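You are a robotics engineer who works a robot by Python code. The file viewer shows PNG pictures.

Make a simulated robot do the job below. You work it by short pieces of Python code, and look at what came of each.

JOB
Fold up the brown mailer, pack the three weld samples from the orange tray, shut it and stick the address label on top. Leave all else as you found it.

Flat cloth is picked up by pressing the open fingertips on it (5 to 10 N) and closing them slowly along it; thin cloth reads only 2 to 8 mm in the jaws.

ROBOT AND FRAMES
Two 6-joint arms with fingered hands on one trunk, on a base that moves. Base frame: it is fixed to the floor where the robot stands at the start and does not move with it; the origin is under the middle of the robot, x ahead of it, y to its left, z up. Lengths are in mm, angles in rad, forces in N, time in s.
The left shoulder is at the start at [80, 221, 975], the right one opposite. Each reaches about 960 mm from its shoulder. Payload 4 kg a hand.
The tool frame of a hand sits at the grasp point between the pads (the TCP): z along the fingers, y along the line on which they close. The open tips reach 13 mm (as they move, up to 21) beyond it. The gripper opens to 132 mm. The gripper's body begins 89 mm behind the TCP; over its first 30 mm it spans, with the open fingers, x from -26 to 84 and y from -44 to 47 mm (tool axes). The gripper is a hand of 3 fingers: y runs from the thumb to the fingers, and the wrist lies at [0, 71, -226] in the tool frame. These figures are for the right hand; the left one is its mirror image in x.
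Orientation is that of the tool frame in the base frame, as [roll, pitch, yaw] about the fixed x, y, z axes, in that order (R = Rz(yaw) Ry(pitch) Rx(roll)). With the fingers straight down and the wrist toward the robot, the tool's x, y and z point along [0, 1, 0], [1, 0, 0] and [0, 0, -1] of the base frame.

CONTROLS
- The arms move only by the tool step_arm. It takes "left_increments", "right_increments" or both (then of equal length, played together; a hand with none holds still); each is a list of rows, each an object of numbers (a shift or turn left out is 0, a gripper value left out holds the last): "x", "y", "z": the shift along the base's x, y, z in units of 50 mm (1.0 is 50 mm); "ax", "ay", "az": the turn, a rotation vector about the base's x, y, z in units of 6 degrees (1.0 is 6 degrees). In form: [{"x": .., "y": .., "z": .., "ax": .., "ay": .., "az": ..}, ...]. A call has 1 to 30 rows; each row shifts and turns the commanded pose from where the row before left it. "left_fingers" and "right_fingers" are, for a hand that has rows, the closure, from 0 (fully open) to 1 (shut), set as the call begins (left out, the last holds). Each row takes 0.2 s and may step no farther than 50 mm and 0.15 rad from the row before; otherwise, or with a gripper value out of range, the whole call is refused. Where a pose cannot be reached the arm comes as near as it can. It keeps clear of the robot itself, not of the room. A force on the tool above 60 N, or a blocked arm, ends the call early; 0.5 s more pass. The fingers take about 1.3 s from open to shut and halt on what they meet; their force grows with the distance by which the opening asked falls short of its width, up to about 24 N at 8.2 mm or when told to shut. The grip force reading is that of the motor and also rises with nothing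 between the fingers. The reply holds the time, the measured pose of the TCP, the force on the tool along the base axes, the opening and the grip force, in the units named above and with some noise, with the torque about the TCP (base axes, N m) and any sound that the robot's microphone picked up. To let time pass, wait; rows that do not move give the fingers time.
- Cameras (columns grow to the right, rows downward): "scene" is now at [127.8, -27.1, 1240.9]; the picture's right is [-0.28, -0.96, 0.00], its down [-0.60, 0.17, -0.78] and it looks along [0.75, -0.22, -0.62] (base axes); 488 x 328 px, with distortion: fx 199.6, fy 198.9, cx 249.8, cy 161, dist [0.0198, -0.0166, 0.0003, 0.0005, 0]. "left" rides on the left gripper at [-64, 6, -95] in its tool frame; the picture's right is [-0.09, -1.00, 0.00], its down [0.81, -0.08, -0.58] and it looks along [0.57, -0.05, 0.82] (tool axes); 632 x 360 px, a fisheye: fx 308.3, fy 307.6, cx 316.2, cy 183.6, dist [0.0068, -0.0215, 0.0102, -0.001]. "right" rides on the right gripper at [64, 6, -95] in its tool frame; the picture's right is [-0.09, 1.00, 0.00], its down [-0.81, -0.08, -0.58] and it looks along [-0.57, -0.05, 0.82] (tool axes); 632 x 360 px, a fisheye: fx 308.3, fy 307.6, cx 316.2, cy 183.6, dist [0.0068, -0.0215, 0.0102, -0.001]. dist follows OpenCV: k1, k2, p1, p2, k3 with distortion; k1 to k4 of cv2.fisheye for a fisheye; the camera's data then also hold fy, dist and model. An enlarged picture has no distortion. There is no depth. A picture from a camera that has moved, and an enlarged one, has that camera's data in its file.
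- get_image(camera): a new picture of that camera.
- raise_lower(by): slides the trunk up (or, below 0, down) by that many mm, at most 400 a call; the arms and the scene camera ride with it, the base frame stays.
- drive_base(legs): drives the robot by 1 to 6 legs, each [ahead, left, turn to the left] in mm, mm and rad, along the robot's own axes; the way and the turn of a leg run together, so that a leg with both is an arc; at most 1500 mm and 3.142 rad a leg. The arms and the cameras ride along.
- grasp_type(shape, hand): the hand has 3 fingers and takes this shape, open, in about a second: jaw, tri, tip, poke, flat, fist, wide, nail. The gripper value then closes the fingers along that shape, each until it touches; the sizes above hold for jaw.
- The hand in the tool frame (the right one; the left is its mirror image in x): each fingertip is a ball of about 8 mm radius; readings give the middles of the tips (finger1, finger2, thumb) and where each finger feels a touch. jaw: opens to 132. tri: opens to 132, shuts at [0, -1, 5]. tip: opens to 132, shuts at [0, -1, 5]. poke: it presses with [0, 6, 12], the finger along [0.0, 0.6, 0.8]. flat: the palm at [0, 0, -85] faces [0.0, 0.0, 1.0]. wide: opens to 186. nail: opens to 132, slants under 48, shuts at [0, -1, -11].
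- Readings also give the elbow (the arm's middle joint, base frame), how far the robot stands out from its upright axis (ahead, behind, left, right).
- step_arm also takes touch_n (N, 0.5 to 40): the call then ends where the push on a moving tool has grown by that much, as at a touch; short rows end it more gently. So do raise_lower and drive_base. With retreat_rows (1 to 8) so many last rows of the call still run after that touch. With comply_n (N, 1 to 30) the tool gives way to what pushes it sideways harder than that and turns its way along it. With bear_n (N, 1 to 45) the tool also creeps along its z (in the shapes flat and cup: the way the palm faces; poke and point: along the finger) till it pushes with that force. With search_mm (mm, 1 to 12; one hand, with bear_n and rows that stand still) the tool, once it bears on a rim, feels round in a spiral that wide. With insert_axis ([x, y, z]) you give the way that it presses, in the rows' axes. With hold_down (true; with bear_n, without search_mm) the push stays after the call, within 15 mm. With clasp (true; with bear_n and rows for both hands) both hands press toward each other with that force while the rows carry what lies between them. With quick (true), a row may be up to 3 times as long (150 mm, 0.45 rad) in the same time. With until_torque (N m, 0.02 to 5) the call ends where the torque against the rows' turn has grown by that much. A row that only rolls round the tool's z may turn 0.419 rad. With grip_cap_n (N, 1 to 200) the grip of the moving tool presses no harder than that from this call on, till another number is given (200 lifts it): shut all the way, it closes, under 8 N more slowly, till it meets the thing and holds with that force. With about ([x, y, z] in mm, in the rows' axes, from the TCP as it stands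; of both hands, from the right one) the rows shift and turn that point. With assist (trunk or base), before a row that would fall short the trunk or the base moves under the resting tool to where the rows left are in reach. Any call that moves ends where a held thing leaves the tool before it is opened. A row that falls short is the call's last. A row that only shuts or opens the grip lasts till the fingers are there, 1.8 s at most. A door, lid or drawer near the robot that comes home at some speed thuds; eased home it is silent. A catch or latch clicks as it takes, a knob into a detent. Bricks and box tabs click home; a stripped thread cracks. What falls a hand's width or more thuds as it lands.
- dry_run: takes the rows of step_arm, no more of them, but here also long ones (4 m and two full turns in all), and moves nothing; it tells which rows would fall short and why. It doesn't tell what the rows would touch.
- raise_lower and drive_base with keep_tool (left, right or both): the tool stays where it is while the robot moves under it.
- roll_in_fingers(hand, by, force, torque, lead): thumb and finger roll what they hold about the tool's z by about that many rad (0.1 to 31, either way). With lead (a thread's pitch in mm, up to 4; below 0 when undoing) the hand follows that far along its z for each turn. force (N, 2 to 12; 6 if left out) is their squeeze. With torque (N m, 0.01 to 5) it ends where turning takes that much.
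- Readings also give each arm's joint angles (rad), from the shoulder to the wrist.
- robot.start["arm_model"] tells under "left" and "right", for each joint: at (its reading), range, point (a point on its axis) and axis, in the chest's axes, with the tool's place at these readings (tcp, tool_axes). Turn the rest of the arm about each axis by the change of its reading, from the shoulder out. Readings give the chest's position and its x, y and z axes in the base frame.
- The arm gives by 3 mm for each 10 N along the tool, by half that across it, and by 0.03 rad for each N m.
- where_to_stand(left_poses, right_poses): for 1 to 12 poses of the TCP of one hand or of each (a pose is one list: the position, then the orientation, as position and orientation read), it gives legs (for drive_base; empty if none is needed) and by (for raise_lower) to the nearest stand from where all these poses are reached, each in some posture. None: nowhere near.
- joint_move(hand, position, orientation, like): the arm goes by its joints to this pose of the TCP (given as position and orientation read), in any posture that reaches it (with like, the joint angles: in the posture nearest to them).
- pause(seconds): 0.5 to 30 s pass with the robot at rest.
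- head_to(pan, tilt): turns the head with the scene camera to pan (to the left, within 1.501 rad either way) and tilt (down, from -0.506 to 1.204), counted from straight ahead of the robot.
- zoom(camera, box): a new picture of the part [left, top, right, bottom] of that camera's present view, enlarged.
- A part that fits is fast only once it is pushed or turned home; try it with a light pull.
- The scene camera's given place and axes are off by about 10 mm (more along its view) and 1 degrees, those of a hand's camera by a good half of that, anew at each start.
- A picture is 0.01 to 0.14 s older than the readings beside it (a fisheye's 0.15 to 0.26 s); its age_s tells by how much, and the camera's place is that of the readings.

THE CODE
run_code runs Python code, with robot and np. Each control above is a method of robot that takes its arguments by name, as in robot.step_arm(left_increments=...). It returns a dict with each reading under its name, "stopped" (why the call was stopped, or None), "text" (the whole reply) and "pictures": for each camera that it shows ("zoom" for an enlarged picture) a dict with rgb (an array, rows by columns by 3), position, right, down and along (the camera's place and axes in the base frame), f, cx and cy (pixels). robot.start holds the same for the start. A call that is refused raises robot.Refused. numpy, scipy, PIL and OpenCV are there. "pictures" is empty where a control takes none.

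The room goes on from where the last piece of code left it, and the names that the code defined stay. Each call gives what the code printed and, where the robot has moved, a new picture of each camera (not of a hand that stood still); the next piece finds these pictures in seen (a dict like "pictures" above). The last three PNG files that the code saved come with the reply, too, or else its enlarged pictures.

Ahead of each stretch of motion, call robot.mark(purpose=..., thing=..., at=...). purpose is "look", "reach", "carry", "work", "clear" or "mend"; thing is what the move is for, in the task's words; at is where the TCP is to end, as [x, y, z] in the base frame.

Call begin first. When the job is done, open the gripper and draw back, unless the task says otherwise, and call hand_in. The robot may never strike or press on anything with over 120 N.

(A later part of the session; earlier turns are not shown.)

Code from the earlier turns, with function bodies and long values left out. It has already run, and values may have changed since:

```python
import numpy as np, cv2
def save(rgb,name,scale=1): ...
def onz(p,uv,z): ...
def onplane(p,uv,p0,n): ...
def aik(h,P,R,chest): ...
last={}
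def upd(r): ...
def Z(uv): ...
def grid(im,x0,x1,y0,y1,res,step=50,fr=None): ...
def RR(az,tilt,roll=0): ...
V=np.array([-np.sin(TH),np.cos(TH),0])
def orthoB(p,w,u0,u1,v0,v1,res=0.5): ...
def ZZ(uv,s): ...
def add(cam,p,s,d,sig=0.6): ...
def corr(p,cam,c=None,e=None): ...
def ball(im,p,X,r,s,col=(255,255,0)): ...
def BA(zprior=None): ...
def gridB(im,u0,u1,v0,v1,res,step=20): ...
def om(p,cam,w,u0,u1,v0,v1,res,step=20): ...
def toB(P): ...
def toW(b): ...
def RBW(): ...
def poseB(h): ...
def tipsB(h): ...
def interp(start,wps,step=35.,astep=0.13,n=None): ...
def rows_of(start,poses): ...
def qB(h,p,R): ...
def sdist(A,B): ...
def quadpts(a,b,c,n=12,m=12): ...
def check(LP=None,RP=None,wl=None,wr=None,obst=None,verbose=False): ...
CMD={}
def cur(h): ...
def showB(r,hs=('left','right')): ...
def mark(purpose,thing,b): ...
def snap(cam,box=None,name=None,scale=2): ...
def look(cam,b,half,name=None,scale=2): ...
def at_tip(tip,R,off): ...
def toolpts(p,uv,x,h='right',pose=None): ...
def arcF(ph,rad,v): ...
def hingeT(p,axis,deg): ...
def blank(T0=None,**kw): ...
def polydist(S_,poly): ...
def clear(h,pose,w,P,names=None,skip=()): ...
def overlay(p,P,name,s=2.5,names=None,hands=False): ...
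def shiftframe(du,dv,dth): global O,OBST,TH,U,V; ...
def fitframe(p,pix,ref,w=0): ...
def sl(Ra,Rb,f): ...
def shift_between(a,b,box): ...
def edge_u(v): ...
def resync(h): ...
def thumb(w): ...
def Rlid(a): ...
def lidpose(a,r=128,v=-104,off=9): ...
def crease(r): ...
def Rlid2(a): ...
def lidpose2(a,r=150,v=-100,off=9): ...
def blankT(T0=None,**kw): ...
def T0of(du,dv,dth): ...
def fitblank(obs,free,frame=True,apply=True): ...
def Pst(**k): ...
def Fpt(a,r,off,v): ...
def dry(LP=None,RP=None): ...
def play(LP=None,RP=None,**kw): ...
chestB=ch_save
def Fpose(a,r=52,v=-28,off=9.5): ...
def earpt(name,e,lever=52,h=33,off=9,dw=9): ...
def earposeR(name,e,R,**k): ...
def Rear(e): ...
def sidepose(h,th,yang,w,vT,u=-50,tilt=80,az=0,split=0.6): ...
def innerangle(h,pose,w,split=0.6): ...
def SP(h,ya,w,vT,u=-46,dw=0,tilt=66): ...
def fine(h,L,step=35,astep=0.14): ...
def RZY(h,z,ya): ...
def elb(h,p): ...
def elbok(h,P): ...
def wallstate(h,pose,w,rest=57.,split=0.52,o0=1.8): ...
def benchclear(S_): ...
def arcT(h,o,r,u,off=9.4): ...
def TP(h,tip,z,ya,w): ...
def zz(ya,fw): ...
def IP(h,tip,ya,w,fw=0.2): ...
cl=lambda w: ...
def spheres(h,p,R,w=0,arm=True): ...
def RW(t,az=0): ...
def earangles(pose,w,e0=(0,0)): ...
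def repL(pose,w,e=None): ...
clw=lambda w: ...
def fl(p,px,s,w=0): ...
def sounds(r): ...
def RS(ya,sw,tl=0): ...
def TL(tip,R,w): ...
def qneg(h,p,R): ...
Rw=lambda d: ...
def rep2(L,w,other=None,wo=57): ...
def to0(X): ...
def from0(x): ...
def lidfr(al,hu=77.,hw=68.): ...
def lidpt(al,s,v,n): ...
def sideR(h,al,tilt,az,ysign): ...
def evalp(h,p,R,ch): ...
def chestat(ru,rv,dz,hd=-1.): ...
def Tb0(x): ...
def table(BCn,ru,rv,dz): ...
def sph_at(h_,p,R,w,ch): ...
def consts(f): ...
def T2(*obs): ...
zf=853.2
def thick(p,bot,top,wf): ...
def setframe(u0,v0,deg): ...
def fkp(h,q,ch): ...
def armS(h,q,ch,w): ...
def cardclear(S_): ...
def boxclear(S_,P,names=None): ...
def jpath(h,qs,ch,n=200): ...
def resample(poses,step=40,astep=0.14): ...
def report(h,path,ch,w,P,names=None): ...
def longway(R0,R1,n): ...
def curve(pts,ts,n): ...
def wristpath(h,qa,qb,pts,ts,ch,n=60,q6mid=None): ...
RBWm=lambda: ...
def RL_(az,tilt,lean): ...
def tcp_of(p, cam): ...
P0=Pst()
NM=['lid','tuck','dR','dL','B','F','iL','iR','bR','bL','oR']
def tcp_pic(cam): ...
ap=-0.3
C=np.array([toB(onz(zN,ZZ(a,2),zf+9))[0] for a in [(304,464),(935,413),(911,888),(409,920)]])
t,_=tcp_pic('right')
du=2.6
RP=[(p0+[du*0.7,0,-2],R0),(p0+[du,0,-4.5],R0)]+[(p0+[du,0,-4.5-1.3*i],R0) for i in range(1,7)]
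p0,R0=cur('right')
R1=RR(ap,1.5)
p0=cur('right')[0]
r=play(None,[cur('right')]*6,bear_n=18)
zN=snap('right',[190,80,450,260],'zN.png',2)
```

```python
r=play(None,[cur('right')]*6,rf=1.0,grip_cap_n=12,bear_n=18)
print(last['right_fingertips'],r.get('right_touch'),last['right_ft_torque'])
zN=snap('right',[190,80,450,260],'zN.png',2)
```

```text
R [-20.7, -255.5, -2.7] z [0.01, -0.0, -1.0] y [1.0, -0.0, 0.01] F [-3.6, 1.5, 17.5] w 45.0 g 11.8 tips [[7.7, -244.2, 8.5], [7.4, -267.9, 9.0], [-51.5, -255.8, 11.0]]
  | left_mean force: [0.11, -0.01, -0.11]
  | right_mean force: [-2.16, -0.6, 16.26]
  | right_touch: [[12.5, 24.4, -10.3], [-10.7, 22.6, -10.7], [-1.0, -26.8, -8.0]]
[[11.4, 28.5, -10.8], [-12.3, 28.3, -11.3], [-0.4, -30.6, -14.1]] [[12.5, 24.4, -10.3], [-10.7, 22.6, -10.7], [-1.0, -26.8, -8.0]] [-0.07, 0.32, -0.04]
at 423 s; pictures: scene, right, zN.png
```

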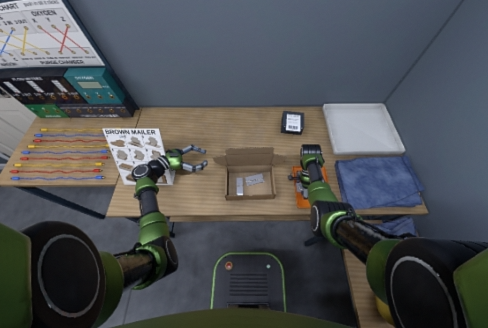

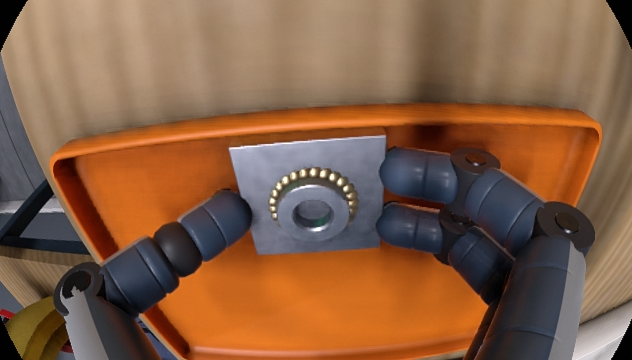

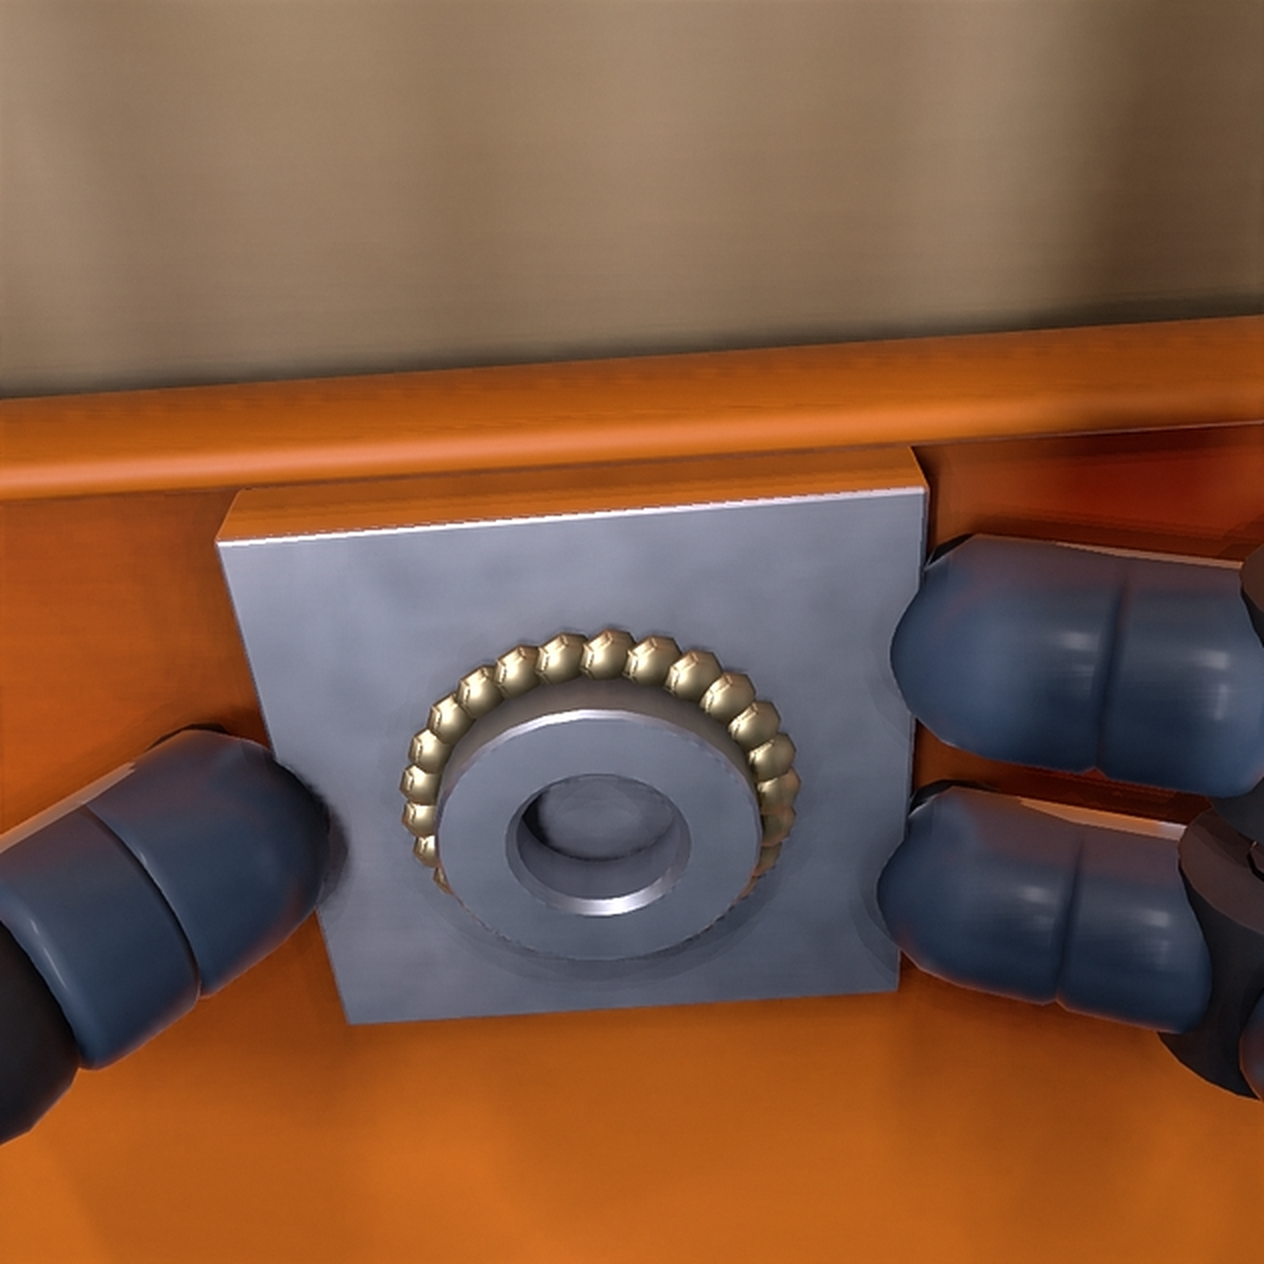

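```python
p0,R0=poseB('right'); CMD['right']=(p0-[0,0,8],R0); p0=CMD['right'][0]
mark('carry','weld sample (pipe on plate)',[-26,-38,0])
RP=[(p0+[0,0,d],R0) for d in (3,6,8.5,11,14,17)]
r=play(None,RP+[RP[-1]]*3)
print(last['right_fingertips'],r.get('right_touch'),last['right_ft_torque'])
zN=snap('right',[190,80,450,260],'zN.png',2)
```

```text
R [-20.5, -255.5, 7.5] z [0.02, -0.0, -1.0] y [1.0, -0.0, 0.02] F [-0.7, -0.5, -2.4] w 37.0 g 11.6 tips [[4.4, -243.7, 19.5], [5.4, -267.4, 18.1], [-47.8, -255.0, 19.6]]
  | left_mean force: [-0.15, -0.09, 0.33]
  | right_mean force: [-0.05, -0.05, -1.55]
  | right_touch: [[13.5, 21.8, -2.9], [-8.3, 20.9, -2.7], [-3.8, -26.2, -3.0]]
[[11.8, 25.1, -11.4], [-11.9, 26.1, -10.0], [0.4, -27.0, -12.7]] [[13.5, 21.8, -2.9], [-8.3, 20.9, -2.7], [-3.8, -26.2, -3.0]] [-0.01, -0.02, -0.04]
at 425 s; pictures: scene, right, zN.png
```

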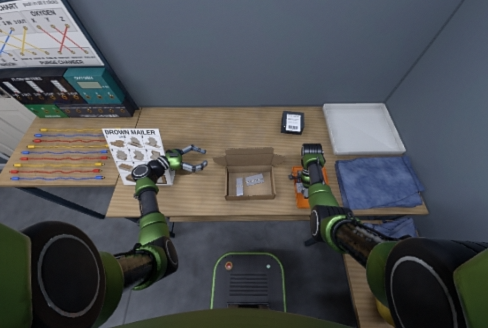

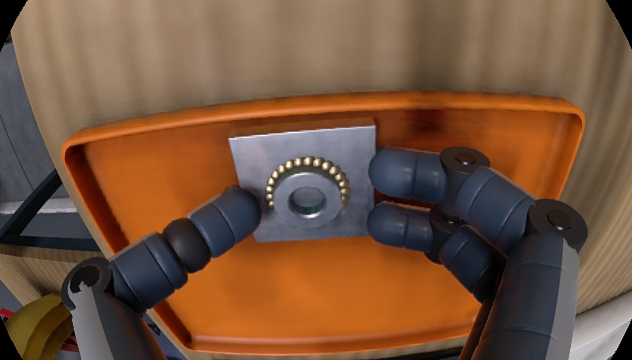

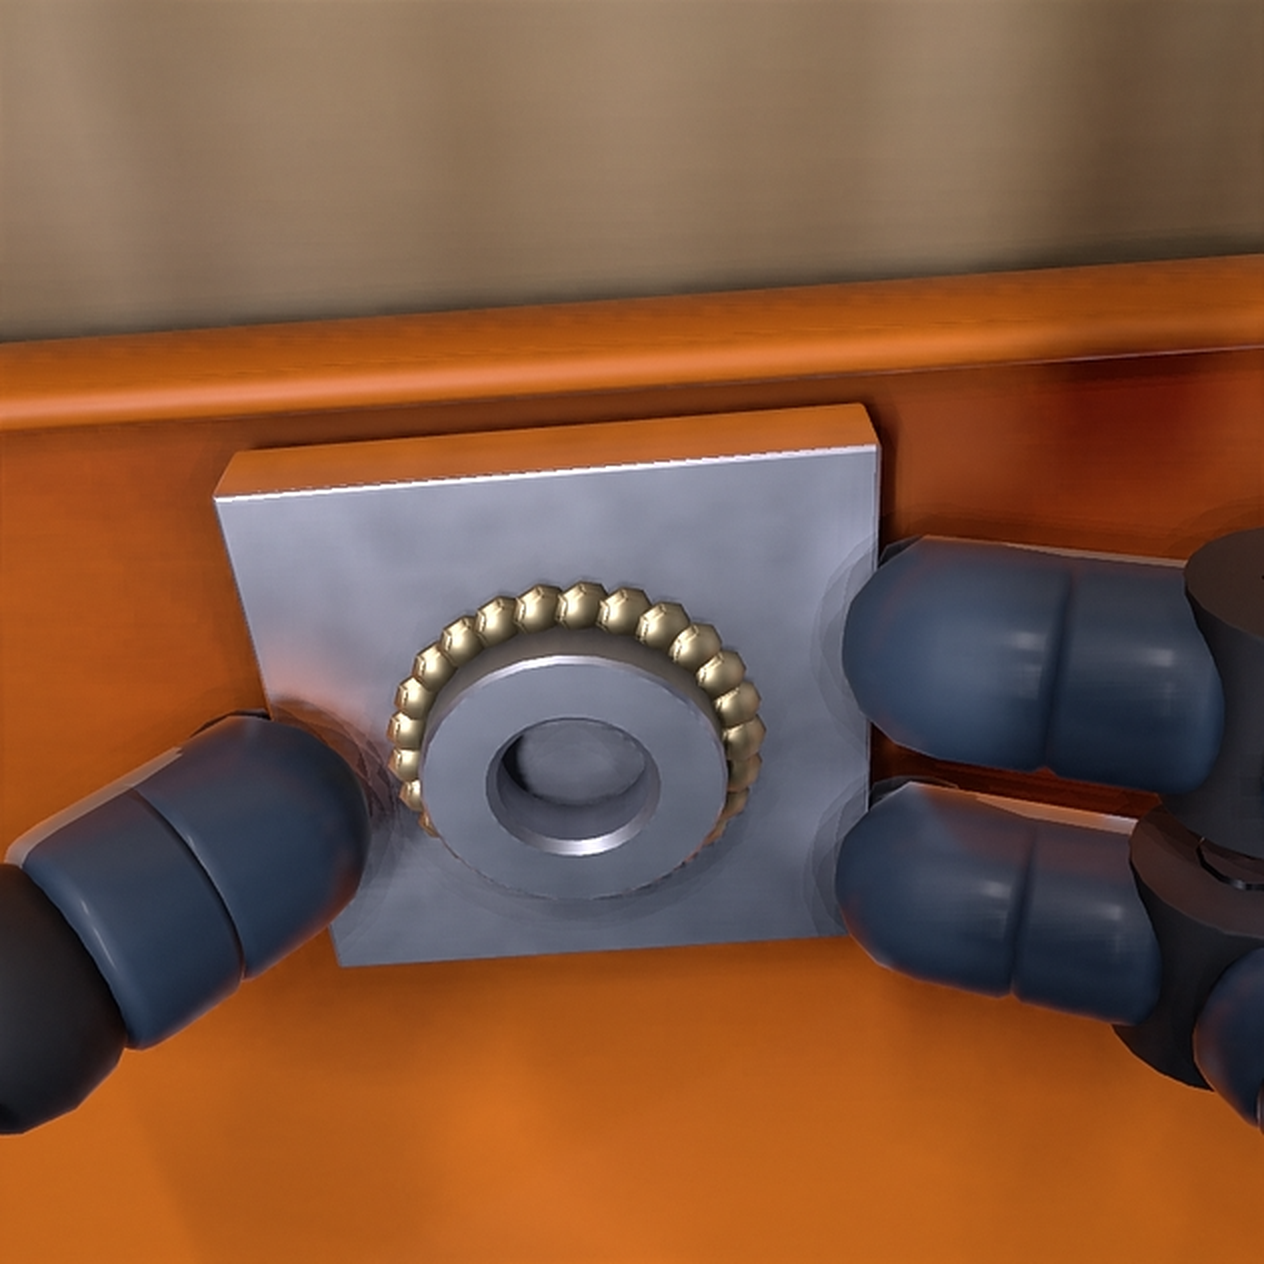

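```python
def platez(p,pix):
    t,_=tcp_pic('right'); R=poseB('right')[1]; best=None
    for w in np.arange(5,25,0.05):
        C=np.array([toB(onz(p,ZZ(a,2),zf+w))[0] for a in pix]); s=np.mean(np.linalg.norm(C-np.roll(C,1,0),axis=1))
        if best is None or abs(s-48.45)<best[0]: best=(abs(s-48.45),w,C)
    return best[1],((best[2]-t)@R).round(1)
print(platez(zN,[(215,498),(878,445),(861,934),(338,966)]))
a=np.asarray(zN['rgb']).astype(np.float32).mean(2)
r=robot.pause(seconds=1.5); upd(r); print(r['right_mean force'] if 'right_mean force' in r else r['right_contact_force'],r['right_gripper_width'],r['right_grasp_force'],r['right_fingertips'],r.get('right_touch'))
zN3=snap('right',[190,80,450,260],'zN3.png',2)
b=np.asarray(zN3['rgb']).astype(np.float32).mean(2)
print(cv2.phaseCorrelate(a[215:440,180:400],b[215:440,180:400]))
```

```text
(np.float64(12.749999999999972), array([[ 25.6, -26.8,  -5.6],
       [ 25.1,  21.4,  -4.5],
       [-23.6,  21.1,  -4.5],
       [-22.6, -27.6,  -5.6]]))
[-0.19, 0.09, -1.54] 37.0 12.0 [[11.8, 25.1, -11.4], [-11.9, 26.1, -10.0], [0.4, -27.0, -12.7]] [[13.5, 22.2, -2.4], [-8.8, 21.4, -2.9], [-4.4, -26.6, -2.9]]
((0.5952757683099037, 0.6408950790345216), 0.9744027856143904)
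at 426 s; pictures: scene, zN3.png
```

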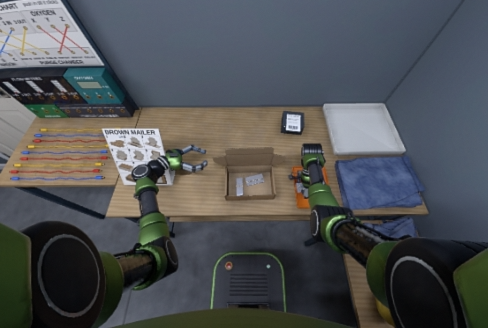

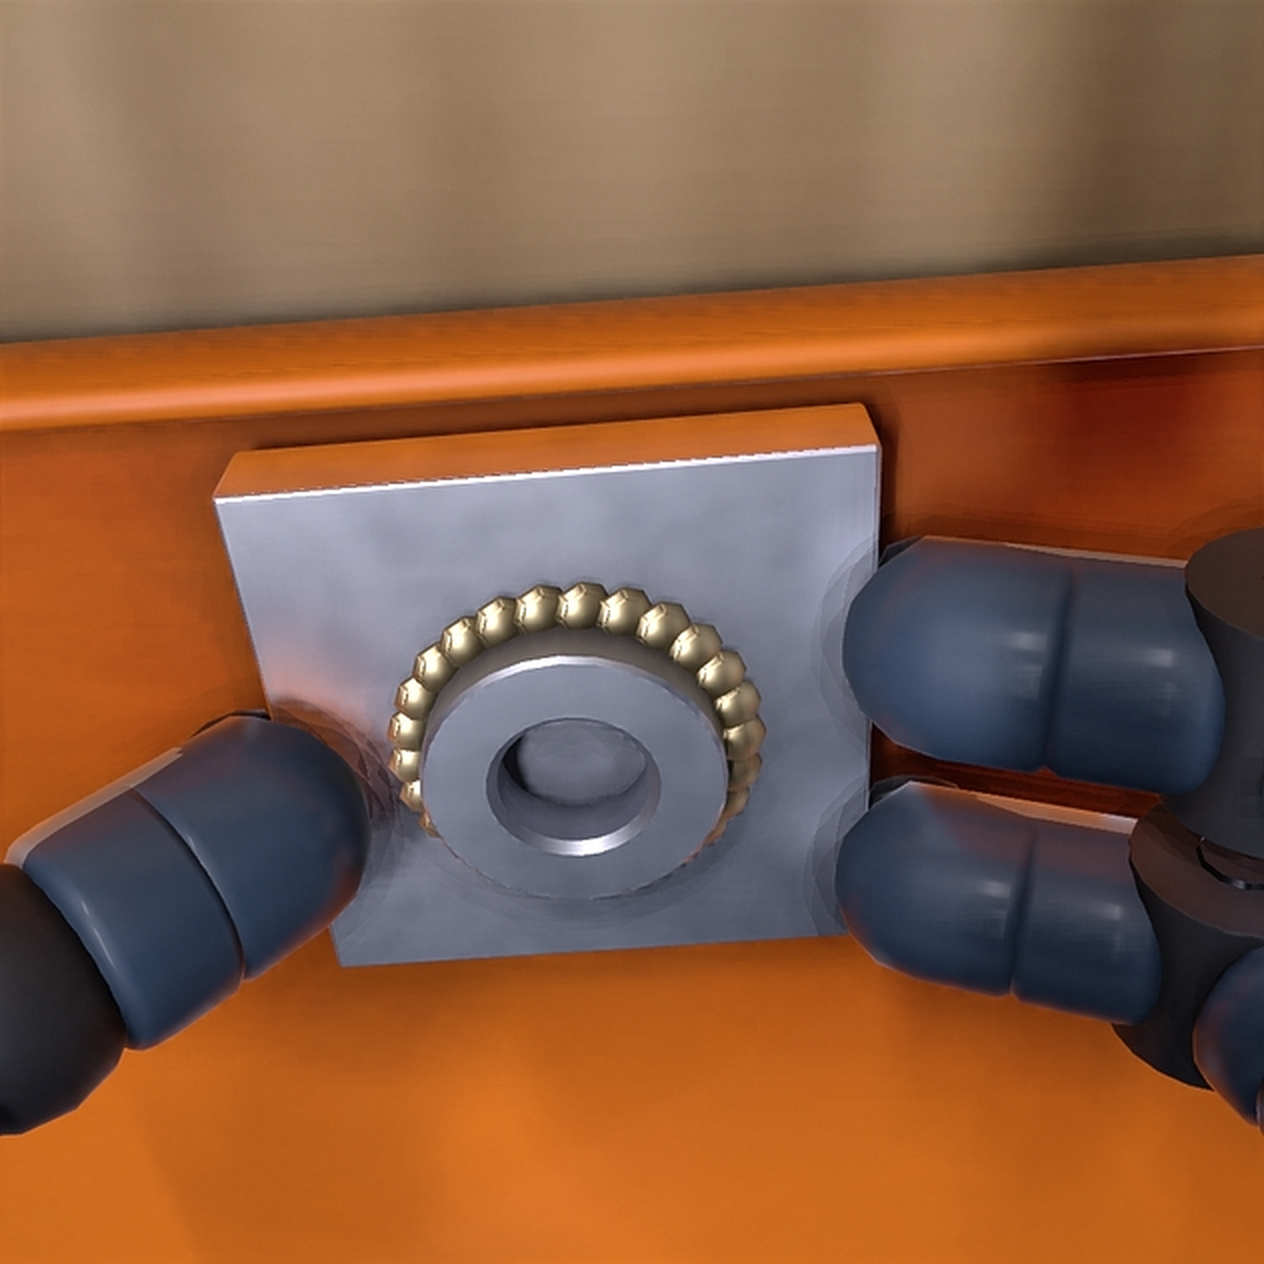

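```python
ch=chestB(); resync('right'); p0,R0=cur('right'); print(p0)
Rput=RL_(-86,0.8,0); pput=np.array([-26,-33,4.])
wps=[(p0+[0,-1,4],RR(-1,1),1),(p0+[0,-2,12],RR(-6,2.5),1),(np.array([-22,-257,30.]),RR(-25,5)),(np.array([-26,-250,52.]),RR(-50,5)),(np.array([-34,-222,78.]),RR(-70,3)),(np.array([-38,-175,92.]),RR(-82,1.5)),(np.array([-39,-110,96.]),Rput),(np.array([-38,-55,94.]),Rput),(np.array([-36,-36,80.]),Rput),(np.array([-31,-33,50.]),Rput),(np.array([-27,-33,22.]),Rput),(pput+[0,0,8],Rput,1)]
RP=interp((p0,R0),wps,step=24,astep=0.12)
report('right',RP+[(pput,Rput)],ch,70,P0,NM)
print(dry(None,RP+[(pput,Rput)]))
```

```text
[ -20.69303929 -255.51237318    6.32305551]
0 [ -21. -257.   10.] z [ 0.02 -0.   -1.  ] m 0.04 [ 0.08  0.32  0.98 -0.07 -1.97 -0.11] dR 46.0 card 560 low -2
1 [ -21. -258.   18.] z [ 0.04 -0.   -1.  ] m 0.01 [ 0.1   0.28  1.05 -0.02 -1.99 -0.04] dR 57.1 card 561 low 5
2 [ -21. -257.   22.] z [ 0.06 -0.01 -1.  ] m 0.01 [ 0.11  0.27  1.09  0.04 -2.    0.07] dR 56.2 card 562 low 8
3 [ -22. -257.   26.] z [ 0.07 -0.02 -1.  ] m 0.01 [ 0.12  0.25  1.13  0.1  -2.    0.17] dR 51.0 card 563 low 11
4 [ -22. -257.   30.] z [ 0.08 -0.04 -1.  ] m 0.01 [ 0.13  0.23  1.18  0.16 -1.99  0.28] dR 46.5 card 564 low 15
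5 [ -23. -255.   36.] z [ 0.07 -0.05 -1.  ] m 0.01 [ 0.14  0.21  1.21  0.22 -2.    0.39] dR 41.4 card 565 low 20
6 [ -24. -254.   41.] z [ 0.07 -0.05 -1.  ] m 0.01 [ 0.15  0.2   1.25  0.28 -1.99  0.51] dR 37.5 card 567 low 26
7 [ -25. -252.   46.] z [ 0.06 -0.06 -1.  ] m 0.03 [ 0.16  0.18  1.29  0.34 -1.98  0.62] dR 34.9 card 570 low 31
8 [ -26. -250.   52.] z [ 0.06 -0.07 -1.  ] m 0.04 [ 0.16  0.17  1.32  0.39 -1.96  0.73] dR 33.8 card 573 low 37
9 [ -29. -241.   61.] z [ 0.04 -0.06 -1.  ] m 0.06 [ 0.16  0.14  1.38  0.46 -1.95  0.87] dR 29.6 card 571 low 46
10 [ -31. -231.   69.] z [ 0.03 -0.06 -1.  ] m 0.08 [ 0.15  0.12  1.43  0.52 -1.93  1.  ] dR 26.6 card 570 low 55
11 [ -34. -222.   78.] z [ 0.02 -0.05 -1.  ] m 0.11 [ 0.15  0.09  1.49  0.58 -1.89  1.13] dR 24.6 card 563 low 64
12 [ -35. -206.   83.] z [ 0.01 -0.04 -1.  ] m 0.15 [ 0.12  0.07  1.52  0.61 -1.85  1.23] dR 16.9 card 547 low 69
13 [ -37. -191.   87.] z [ 0.01 -0.03 -1.  ] m 0.20 [ 0.09  0.05  1.56  0.64 -1.81  1.32] dR 11.6 card 532 low 74
14 [ -38. -175.   92.] z [ 0.   -0.03 -1.  ] m 0.24 [ 0.06  0.03  1.59  0.66 -1.76  1.41] dR 10.2 card 516 low 79
15 [ -38. -153.   93.] z [ 0.   -0.02 -1.  ] m 0.28 [ 0.01  0.03  1.6   0.67 -1.72  1.48] dR 8.5 card 495 low 81
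16 [ -39. -132.   95.] z [ 0.   -0.02 -1.  ] m 0.33 [-0.05  0.02  1.61  0.68 -1.68  1.54] dR 7.7 card 474 low 82
17 [ -39. -110.   96.] z [ 0.   -0.01 -1.  ] m 0.37 [-0.1   0.02  1.62  0.69 -1.63  1.6 ] dR 8.1 card 454 low 84
18 [-39. -92.  95.] z [ 0.   -0.01 -1.  ] m 0.41 [-0.15  0.02  1.61  0.68 -1.6   1.64] lid 8.2 card 436 low 83
19 [-38. -73.  95.] z [ 0.   -0.01 -1.  ] m 0.44 [-0.19  0.03  1.6   0.68 -1.57  1.67] lid 7.9 card 418 low 82
20 [-38. -55.  94.] z [ 0.   -0.01 -1.  ] m 0.47 [-0.24  0.04  1.59  0.68 -1.54  1.7 ] lid 7.7 card 401 low 82
21 [-36. -36.  80.] z [ 0.   -0.01 -1.  ] m 0.53 [-0.28  0.06  1.53  0.68 -1.48  1.71] lid 7.5 card 380 low 68
22 [-34. -34.  65.] z [ 0.   -0.01 -1.  ] m 0.57 [-0.28  0.07  1.47  0.68 -1.44  1.68] lid 7.0 card 376 low 53
23 [-31. -33.  50.] z [ 0.   -0.01 -1.  ] m 0.61 [-0.29  0.08  1.41  0.68 -1.4   1.66] lid 6.5 card 373 low 38
24 [-29. -33.  36.] z [ 0.   -0.01 -1.  ] m 0.64 [-0.29  0.1   1.35  0.69 -1.37  1.63] lid 6.3 card 371 low 24
25 [-27. -33.  22.] z [ 0.   -0.01 -1.  ] m 0.67 [-0.28  0.11  1.29  0.7  -1.33  1.6 ] lid 6.2 card 369 low 10
26 [-26. -33.  12.] z [ 0.   -0.01 -1.  ] m 0.70 [-0.28  0.13  1.24  0.7  -1.31  1.57] lid 6.5 card 368 low -0
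27 [-26. -33.   4.] z [ 0.   -0.01 -1.  ] m 0.72 [-0.28  0.13  1.21  0.71 -1.29  1.56] lid 7.5 card 368 low -8
True
at 426 s; pictures: scene
```

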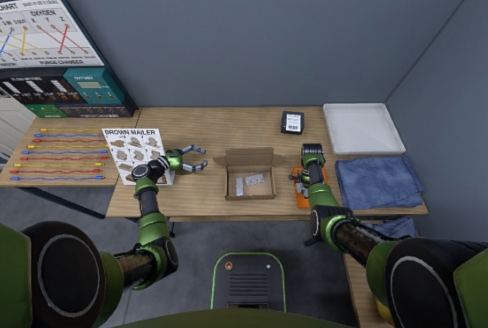

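```python
wps[1]=(p0+[0,-2,12],RR(-6,3.5),1); wps[2]=(np.array([-22,-257,30.]),RR(-25,7)); wps[3]=(np.array([-26,-250,52.]),RR(-50,6.5))
RP=interp((p0,R0),wps,step=24,astep=0.12)
mark('carry','weld sample (pipe on plate)',pput)
r=play(None,RP)
print(last['right_fingertips'],r.get('right_touch'))
if not r['stopped']:
    p0,R0=cur('right')
    r=play(None,[(p0+[0,0,-1.8*i],R0) for i in range(1,8)],touch_n=2.0)
```

```text
R [-24.1, -33.4, 13.7] z [-0.0, -0.03, -1.0] y [0.07, -1.0, 0.03] F [-0.3, -0.1, -1.5] w 37.0 g 12.1 tips [[-10.6, -57.3, 25.8], [-34.1, -60.0, 24.4], [-25.5, -6.1, 25.7]]
  | right_touch: [[13.2, 22.1, -2.9], [-10.0, 22.3, -2.1], [-3.2, -26.2, -2.8]]
[[11.8, 25.1, -11.4], [-11.9, 26.1, -10.0], [0.4, -27.0, -12.7]] [[13.2, 22.1, -2.9], [-10.0, 22.3, -2.1], [-3.2, -26.2, -2.8]]
STOPPED: stopped in row 7 (right hand): the force on the tool changed by as much as was asked; the commanded pose now lies on the row's line, as far along as the tool got
R [-25.7, -32.5, 2.9] z [0.0, -0.03, -1.0] y [0.07, -1.0, 0.03] F [1.2, 0.4, -0.9] w 37.0 g 12.0 tips [[-12.1, -56.4, 15.0], [-35.7, -59.1, 13.6], [-27.2, -5.2, 14.9]]
  | right_touch: [[13.5, 22.3, -2.6], [-10.2, 22.5, -2.8], [-3.5, -25.8, -3.4]]
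  | stopped in row 7 (right hand): the force on the tool changed by as much as was asked; the commanded pose now lies on the row's line, as far along as the tool got
at 434 s; pictures: scene, right
```

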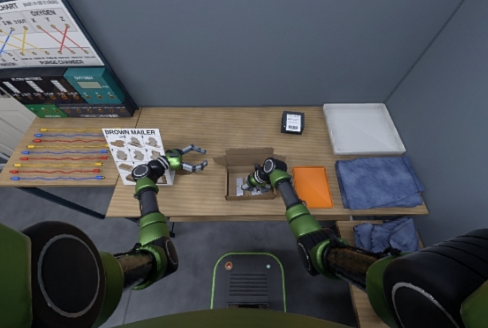

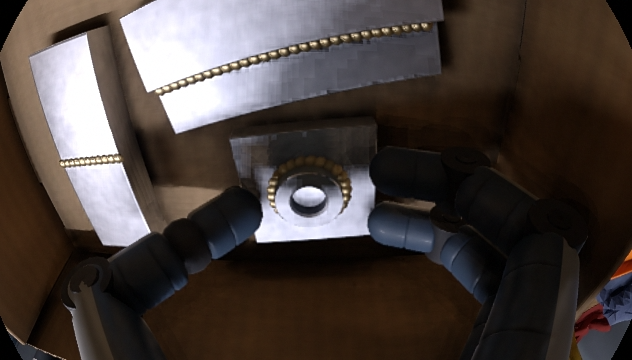

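```python
ch=chestB(); P0=Pst(); AL=82.5
def lidfr(al,hu=76.,hw=67.):
    a=np.radians(al); return np.array([hu,0,hw]),np.array([-np.cos(a),0,np.sin(a)]),np.array([-np.sin(a),0,-np.cos(a)])
p0,R0=cur('right')
RPx=[(p0+[0,0,0.3],R0),(p0+[0,0,2],R0),(p0+[-1,0,22],R0),(p0+[-6,0,58],R0),(np.array([-38,-45,96.]),R0),(np.array([-39,-75,106.]),R0)]
report('right',RPx,ch,70,P0,NM)
pa,Ra=RPx[-1]; m,qa=evalp('right',pa,Ra,ch)
Rs_=sideR('right',AL,15,0,-1); ps_=lidpt(AL,124,-188,2.5); m,qb=evalp('right',ps_,Rs_,ch); print(m,qb)
pp=wristpath('right',qa,qb,[pa,[-36,-140,125],[-10,-195,160],[35,-205,183],ps_],[0,0.25,0.55,0.8,1],ch)
RPs=resample(pp,astep=0.145)
report('right',RPs,ch,45,P0,NM)
print(boxclear(armS('right',qa,ch,132),P0,NM))
# left: behind the flap
def ftip(w,finger=True): return np.array([0,w/2+8.3,5.]) if finger else np.array([0,-w/2-9.,3.8])
def at_(pt,R,off): return (np.array(pt,float)-R@off,R)
for az in (0,6,12):
    R=sideR('left',89,5,az,-1)
    for pt in (lidpt(89,86,182,-24),lidpt(89,84,154,-21),lidpt(89,84,62,12)):
        p,_=at_(pt,R,ftip(45)); m,q=evalp('left',p,R,ch); S_=armS('left',q,ch,45); print(az,p.round(0),round(m,2),np.round(q,2),'card',round(cardclear(S_)),boxclear(S_,Pst(lid=2.5),['dL','lid','bL']))
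```

```text
0 [-26. -32.   3.] z [ 0.   -0.03 -1.  ] m 0.73 [-0.29  0.14  1.2   0.69 -1.28  1.56] lid 7.4 card 366 low -10
1 [-26. -32.   5.] z [ 0.   -0.03 -1.  ] m 0.72 [-0.29  0.14  1.21  0.69 -1.29  1.56] lid 7.2 card 367 low -8
2 [-27. -32.  25.] z [ 0.   -0.03 -1.  ] m 0.67 [-0.29  0.11  1.3   0.68 -1.34  1.61] lid 5.6 card 368 low 12
3 [-32. -32.  61.] z [ 0.   -0.03 -1.  ] m 0.58 [-0.29  0.08  1.45  0.67 -1.43  1.68] lid 5.8 card 373 low 48
4 [-38. -45.  96.] z [ 0.   -0.03 -1.  ] m 0.48 [-0.27  0.04  1.59  0.66 -1.53  1.73] lid 7.5 card 391 low 83
5 [-39. -75. 106.] z [ 0.   -0.03 -1.  ] m 0.41 [-0.19  0.03  1.64  0.67 -1.6   1.69] lid 7.2 card 421 low 93
0.3553971877307802 [ 0.43259439  0.2496414   0.          1.07326107  1.52222673 -1.29759291
  2.64657281]
0 [-39. -92. 110.] z [-0.03  0.03 -1.  ] m 0.43 [-0.12  0.01  1.66  0.72 -1.58  1.75] lid 4.9 card 442 low 96
1 [ -38. -109.  114.] z [-0.05  0.09 -1.  ] m 0.45 [-0.04 -0.    1.67  0.77 -1.56  1.81] dR 10.9 card 460 low 99
2 [ -37. -124.  119.] z [-0.06  0.15 -0.99] m 0.46 [ 0.03 -0.01  1.68  0.82 -1.54  1.86] dR 18.7 card 478 low 101
3 [ -36. -138.  124.] z [-0.06  0.22 -0.97] m 0.48 [ 0.1  -0.02  1.68  0.88 -1.52  1.92] dR 31.2 card 497 low 105
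4 [ -34. -153.  131.] z [-0.06  0.29 -0.95] m 0.50 [ 0.17 -0.02  1.68  0.93 -1.51  1.98] dR 52.3 card 514 low 109
5 [ -29. -167.  138.] z [-0.05  0.37 -0.93] m 0.52 [ 0.24 -0.02  1.68  0.99 -1.49  2.05] dR 47.4 card 529 low 115
6 [ -23. -180.  147.] z [-0.02  0.44 -0.9 ] m 0.54 [ 0.3  -0.01  1.66  1.04 -1.47  2.11] dR 42.0 card 544 low 122
7 [ -15. -191.  156.] z [-0.    0.52 -0.85] m 0.56 [ 0.36  0.01  1.63  1.1  -1.44  2.18] dR 38.9 card 557 low 129
8 [  -5. -197.  164.] z [ 0.01  0.61 -0.79] m 0.59 [ 0.4   0.03  1.59  1.17 -1.42  2.25] dR 34.2 card 564 low 136
9 [   9. -201.  172.] z [ 0.02  0.69 -0.72] m 0.61 [ 0.42  0.07  1.52  1.23 -1.4   2.32] dR 25.3 card 570 low 143
10 [  24. -204.  179.] z [ 0.03  0.77 -0.64] m 0.61 [ 0.44  0.12  1.43  1.3  -1.38  2.39] dR 22.8 card 574 low 149
11 [  35. -205.  183.] z [ 0.03  0.83 -0.56] m 0.54 [ 0.45  0.16  1.34  1.36 -1.36  2.46] dR 26.6 card 576 low 154
12 [  44. -202.  186.] z [ 0.03  0.89 -0.46] m 0.48 [ 0.45  0.19  1.25  1.41 -1.34  2.52] dR 29.4 card 574 low 153
13 [  51. -196.  188.] z [ 0.03  0.93 -0.36] m 0.42 [ 0.45  0.22  1.16  1.47 -1.32  2.59] dR 30.1 card 569 low 141
14 [  57. -188.  190.] z [ 0.04  0.97 -0.26] m 0.36 [ 0.43  0.25  1.07  1.52 -1.3   2.65] dR 28.9 card 562 low 129
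{'lid': 7.2, 'tuck': 7.2, 'dR': 21.8, 'dL': 147.7, 'B': 102.3, 'F': 37.1, 'iL': 106.1, 'iR': 44.0, 'bR': 41.6, 'bL': 105.3, 'oR': 41.4}
Traceback (most recent call last):
  File "code226", line 19, in <module>
    p,_=at_(pt,R,ftip(45)); m,q=evalp('left',p,R,ch); S_=armS('left',q,ch,45); print(az,p.round(0),round(m,2),np.round(q,2),'card',round(cardclear(S_)),boxclear(S_,Pst(lid=2.5),['dL','lid','bL']))
                                                         ~~~~^^^^^^^^^^^^^^^^
  File "code185", line 9, in armS
    p,R=fkp(h,q,ch); S_=spheres(h,p,R,w,False); pts=fk(h,q,ch)[2]
        ~~~^^^^^^^^
  File "code185", line 5, in fkp
    o=fk(h,q,ch); return np.array(o[0]),np.array(o[1])
TypeError: 'NoneType' object is not subscriptable
at 434 s; pictures: none, as the robot has not moved
```

```python
for dip in (5,10,15,20):
  for az in (0,6,12):
    R=sideR('left',89,dip,az,-1); o=[]
    for pt in (lidpt(89,92,182,-24),lidpt(89,86,154,-21),lidpt(89,84,62,12)):
        p,_=at_(pt,R,ftip(45)); m,q=evalp('left',p,R,ch)
        if q is None: o.append('  none '); continue
        S_=armS('left',q,ch,45); o.append('m%.2f q4 %.2f card %3.0f'%(m,q[3],cardclear(S_)))
    print(dip,az,o)
def tuckpt(al,th,t,v,off=10.5):
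    a=np.radians(th); return lidpt(al,145+t*np.cos(a)+off*np.sin(a),v,t*np.sin(a)-off*np.cos(a))
for az in (0,20,35):
  for tilt in (25,32,40,48):
    o=[]
    for al,th,t in ((48,-8,52),(48,45,48),(48,110,44),(24,108,44)):
        R=RR(az,tilt); p,_=at_(tuckpt(al,th,t,5),R,ftip(35,False)); m,q=evalp('right',p,R,ch); o.append(round(m,2))
    print(az,tilt,o,np.round(q,2))
```

```text
5 0 ['  none ', '  none ', 'm0.47 q4 0.80 card  59']
5 6 ['m0.51 q4 0.58 card  -3', 'm0.51 q4 0.62 card   8', 'm0.45 q4 0.92 card  76']
5 12 ['m0.45 q4 0.77 card  10', 'm0.47 q4 0.79 card  29', 'm0.47 q4 1.02 card  96']
10 0 ['m0.49 q4 0.57 card  -7', 'm0.48 q4 0.62 card  -2', 'm0.38 q4 0.93 card  67']
10 6 ['m0.41 q4 0.77 card   4', 'm0.42 q4 0.80 card  18', 'm0.37 q4 1.04 card  85']
10 12 ['m0.37 q4 0.91 card  17', 'm0.38 q4 0.93 card  36', 'm0.37 q4 1.13 card 105']
15 0 ['m0.39 q4 0.76 card  -0', 'm0.39 q4 0.80 card   8', 'm0.30 q4 1.05 card  77']
15 6 ['m0.33 q4 0.91 card  11', 'm0.34 q4 0.93 card  28', 'm0.27 q4 1.14 card  95']
15 12 ['m0.29 q4 1.02 card  25', 'm0.30 q4 1.05 card  43', 'm0.26 q4 1.23 card 115']
20 0 ['m0.32 q4 0.90 card   8', 'm0.32 q4 0.93 card  18', 'm0.22 q4 1.15 card  88']
20 6 ['m0.26 q4 1.02 card  19', 'm0.26 q4 1.04 card  39', 'm0.18 q4 1.23 card 106']
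20 12 ['m0.21 q4 1.12 card  31', 'm0.21 q4 1.14 card  51', 'm0.14 q4 1.31 card 125']
0 25 [np.float64(-0.26), np.float64(-0.17), np.float64(-0.04), np.float64(0.12)] [-0.58  0.04  0.    1.62  0.14 -1.88  0.56]
0 32 [np.float64(-0.17), np.float64(-0.07), np.float64(0.07), np.float64(0.23)] [-0.62 -0.03  0.    1.69  0.08 -1.78  0.59]
0 40 [np.float64(-0.04), np.float64(0.06), np.float64(0.2), np.float64(0.37)] [-0.67 -0.1   0.    1.74 -0.   -1.64  0.63]
0 48 [np.float64(0.1), np.float64(0.21), np.float64(0.35), np.float64(0.51)] [-0.73 -0.17  0.    1.77 -0.09 -1.49  0.69]
20 25 [np.float64(-0.3), np.float64(-0.21), np.float64(-0.07), np.float64(0.09)] [-0.57  0.04  0.    1.62  0.05 -1.92  0.19]
20 32 [np.float64(-0.19), np.float64(-0.09), np.float64(0.05), np.float64(0.21)] [-0.59 -0.04  0.    1.7   0.03 -1.8   0.2 ]
20 40 [np.float64(-0.04), np.float64(0.06), np.float64(0.2), np.float64(0.37)] [-0.61 -0.13  0.    1.77 -0.   -1.64  0.21]
20 48 [np.float64(0.13), np.float64(0.24), np.float64(0.37), np.float64(0.54)] [-0.63 -0.21  0.    1.81 -0.03 -1.46  0.24]
35 25 [np.float64(-0.3), np.float64(-0.21), np.float64(-0.07), np.float64(0.08)] [-0.57  0.04  0.    1.62 -0.03 -1.92 -0.09]
35 32 [np.float64(-0.19), np.float64(-0.1), np.float64(0.04), np.float64(0.21)] [-0.56 -0.04  0.    1.7  -0.01 -1.8  -0.1 ]
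35 40 [np.float64(-0.04), np.float64(0.06), np.float64(0.2), np.float64(0.37)] [-0.55 -0.13  0.    1.77 -0.   -1.64 -0.11]
35 48 [np.float64(0.13), np.float64(0.24), np.float64(0.38), np.float64(0.55)] [-0.54 -0.22  0.    1.81  0.02 -1.46 -0.12]
at 434 s; pictures: none, as the robot has not moved
```

```python
mark('clear','weld sample (pipe on plate)',RPx[-1][0])
r=play(None,RPx,rf=cl(50),quiet=True)
r=robot.grasp_type(shape='jaw',hand='right'); upd(r)
zR12=corr(robot.get_image(camera='right')['pictures']['right'],'right'); save(zR12['rgb'],'zR12.png',2)
RLo=sideR('left',88,15,14,-1); Lout=at_(lidpt(88,94,184,-29),RLo,ftip(40))
m,q=evalp('left',*Lout,ch); print(Lout[0],m,cardclear(armS('left',q,ch,40)))
resync('left')
LP=interp(cur('left'),[(Lout[0],Lout[1],8)])
mark('reach','lid of the mailer',lidpt(AL,100,-88,0))
r=play([cur('left')]*7+LP,RPs,rf=cl(40),grip_cap_n=200)
zR13=snap('right',None,'zR13.png',2); zB5=snap('scene',[150,125,310,215],'zB5.png',2.5)
```

```text
[127.93157829 195.53255815 164.16567187] 0.291383823255261 27.33881828911114
resync left [-1.  -2.2  0.5]
L [127.8, 196.7, 163.2] z [0.23, -0.94, -0.26] y [-0.97, -0.24, -0.03] F [0.2, -0.5, -0.3] w 39.9 g 0.2 tips [[101.9, 189.4, 149.8], [102.9, 182.3, 171.8], [157.0, 200.1, 163.5]]
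R [56.5, -188.6, 190.3] z [0.03, 0.96, -0.26] y [-0.99, 0.0, -0.12] F [-0.2, 0.8, -0.4] w 40.1 g 0.0 tips [[30.3, -186.7, 174.3], [27.9, -179.9, 197.2], [85.4, -184.6, 192.8]]
at 442 s; pictures: scene, right, left, zR12.png, zR13.png, zB5.png
```

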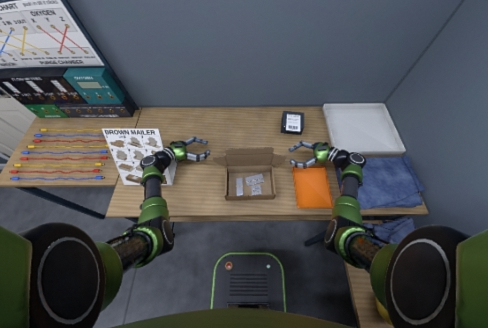

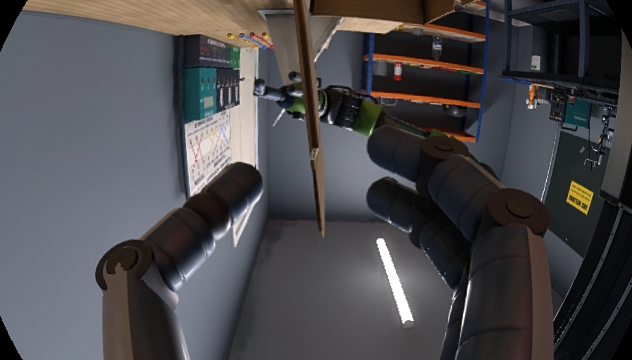

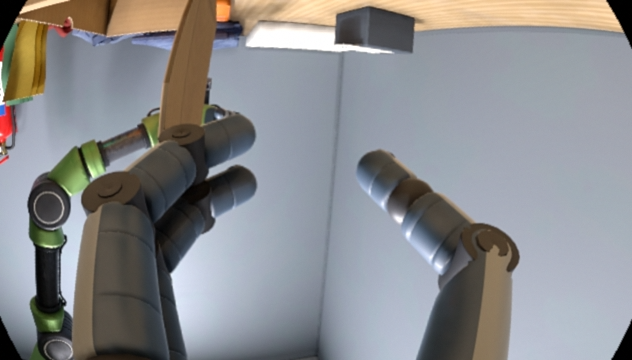

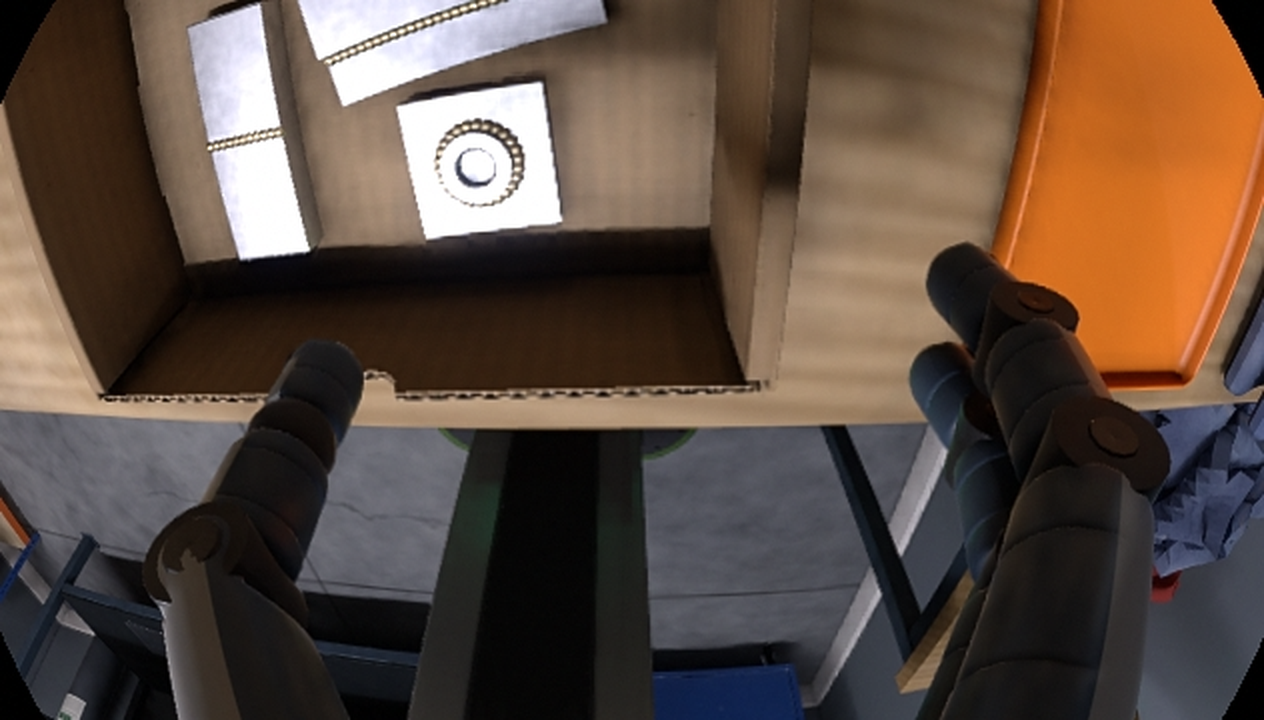

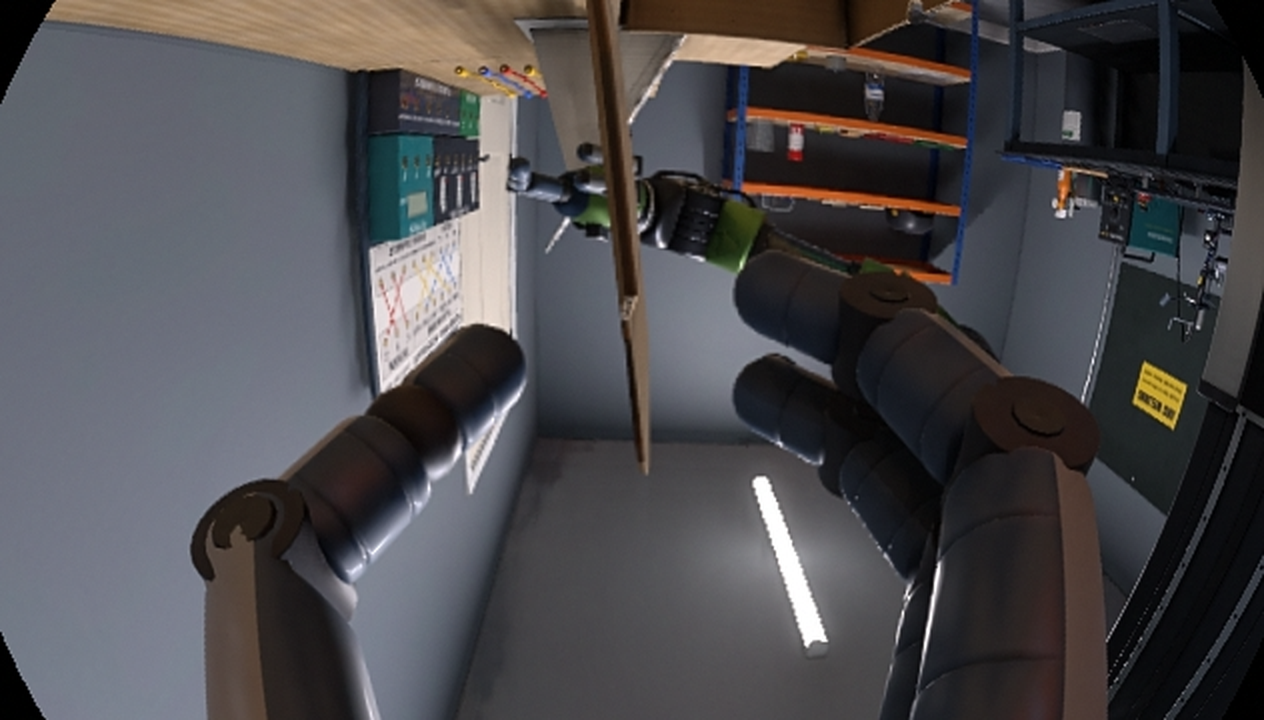

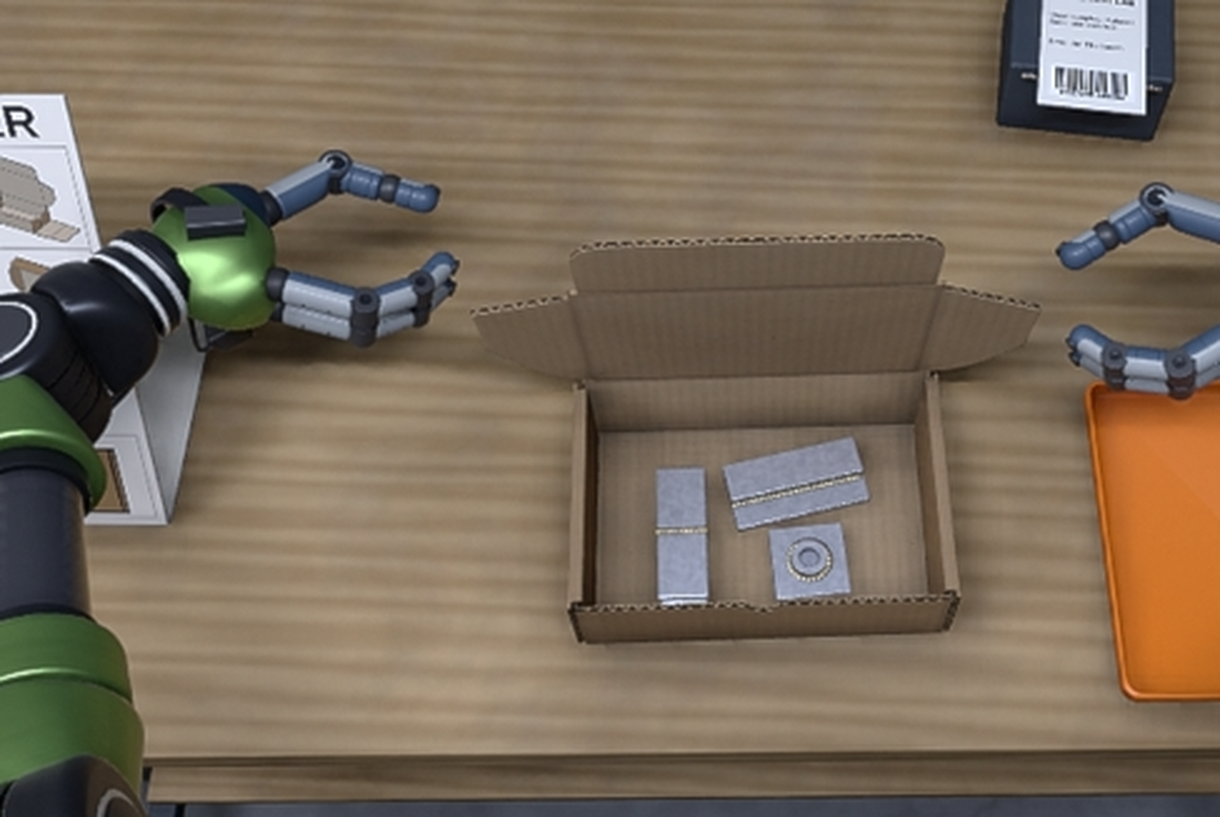

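```python
for nm,a,v in [('tuck top',(646,472),-85),('flap tip',(630,300),-163.5)]:
    print(nm,toB(onplane(zR13,ZZ(a,2),toW([0,v,0]),V)).round(1))
print(lidpt(AL,207,0,0),lidpt(AL,116,0,3))
Rp=sideR('right',AL,15,0,-1); pp_=lidpt(AL,99,-88,0.5)
RP=interp(cur('right'),[(pp_,Rp,4)])
report('right',RP,ch,40,P0,NM)
r=play(None,RP,quiet=True)
r=play(None,[cur('right')]*5,rf=1.0,grip_cap_n=200)
print(last['right_fingertips'],r.get('right_touch'))
```

```text
tuck top [[ 50.7 -85.  269.9]]
flap tip [[  58.  -163.5  182.5]]
[ 48.98107821   0.         272.2290863 ] [ 57.88462712   0.         181.61602534]
0 [  59. -163.  183.] z [ 0.03  0.97 -0.26] m 0.36 [ 0.38  0.23  1.09  1.54 -1.25  2.64] dR 18.2 card 537 low 123
1 [  60. -138.  177.] z [ 0.03  0.97 -0.26] m 0.37 [ 0.33  0.21  1.1   1.56 -1.19  2.63] dR 19.0 card 512 low 117
2 [  61. -113.  171.] z [ 0.03  0.97 -0.26] m 0.39 [ 0.27  0.19  1.1   1.58 -1.14  2.61] dR 18.8 card 487 low 110
3 [ 63. -88. 165.] z [ 0.03  0.97 -0.26] m 0.41 [ 0.21  0.18  1.09  1.6  -1.09  2.59] dR 7.6 card 462 low 104
R [62.7, -89.3, 165.7] z [0.03, 0.96, -0.26] y [-0.99, 0.0, -0.12] F [0.9, 0.3, 0.0] w 0.0 g 23.7 tips [[57.3, -88.0, 152.2], [52.8, -81.5, 174.5], [69.2, -86.4, 165.6]]
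  | left_mean force: [0.04, -0.09, -0.1]
  | right_mean force: [0.07, 0.38, 0.03]
  | right_touch: [[10.9, 1.9, 5.8], [-12.3, 3.2, 5.1], [0.2, -0.1, 3.7]]
[[12.0, 7.1, 4.6], [-11.6, 8.8, 4.9], [0.1, -6.4, 3.0]] [[10.9, 1.9, 5.8], [-12.3, 3.2, 5.1], [0.2, -0.1, 3.7]]
at 446 s; pictures: scene, right
```

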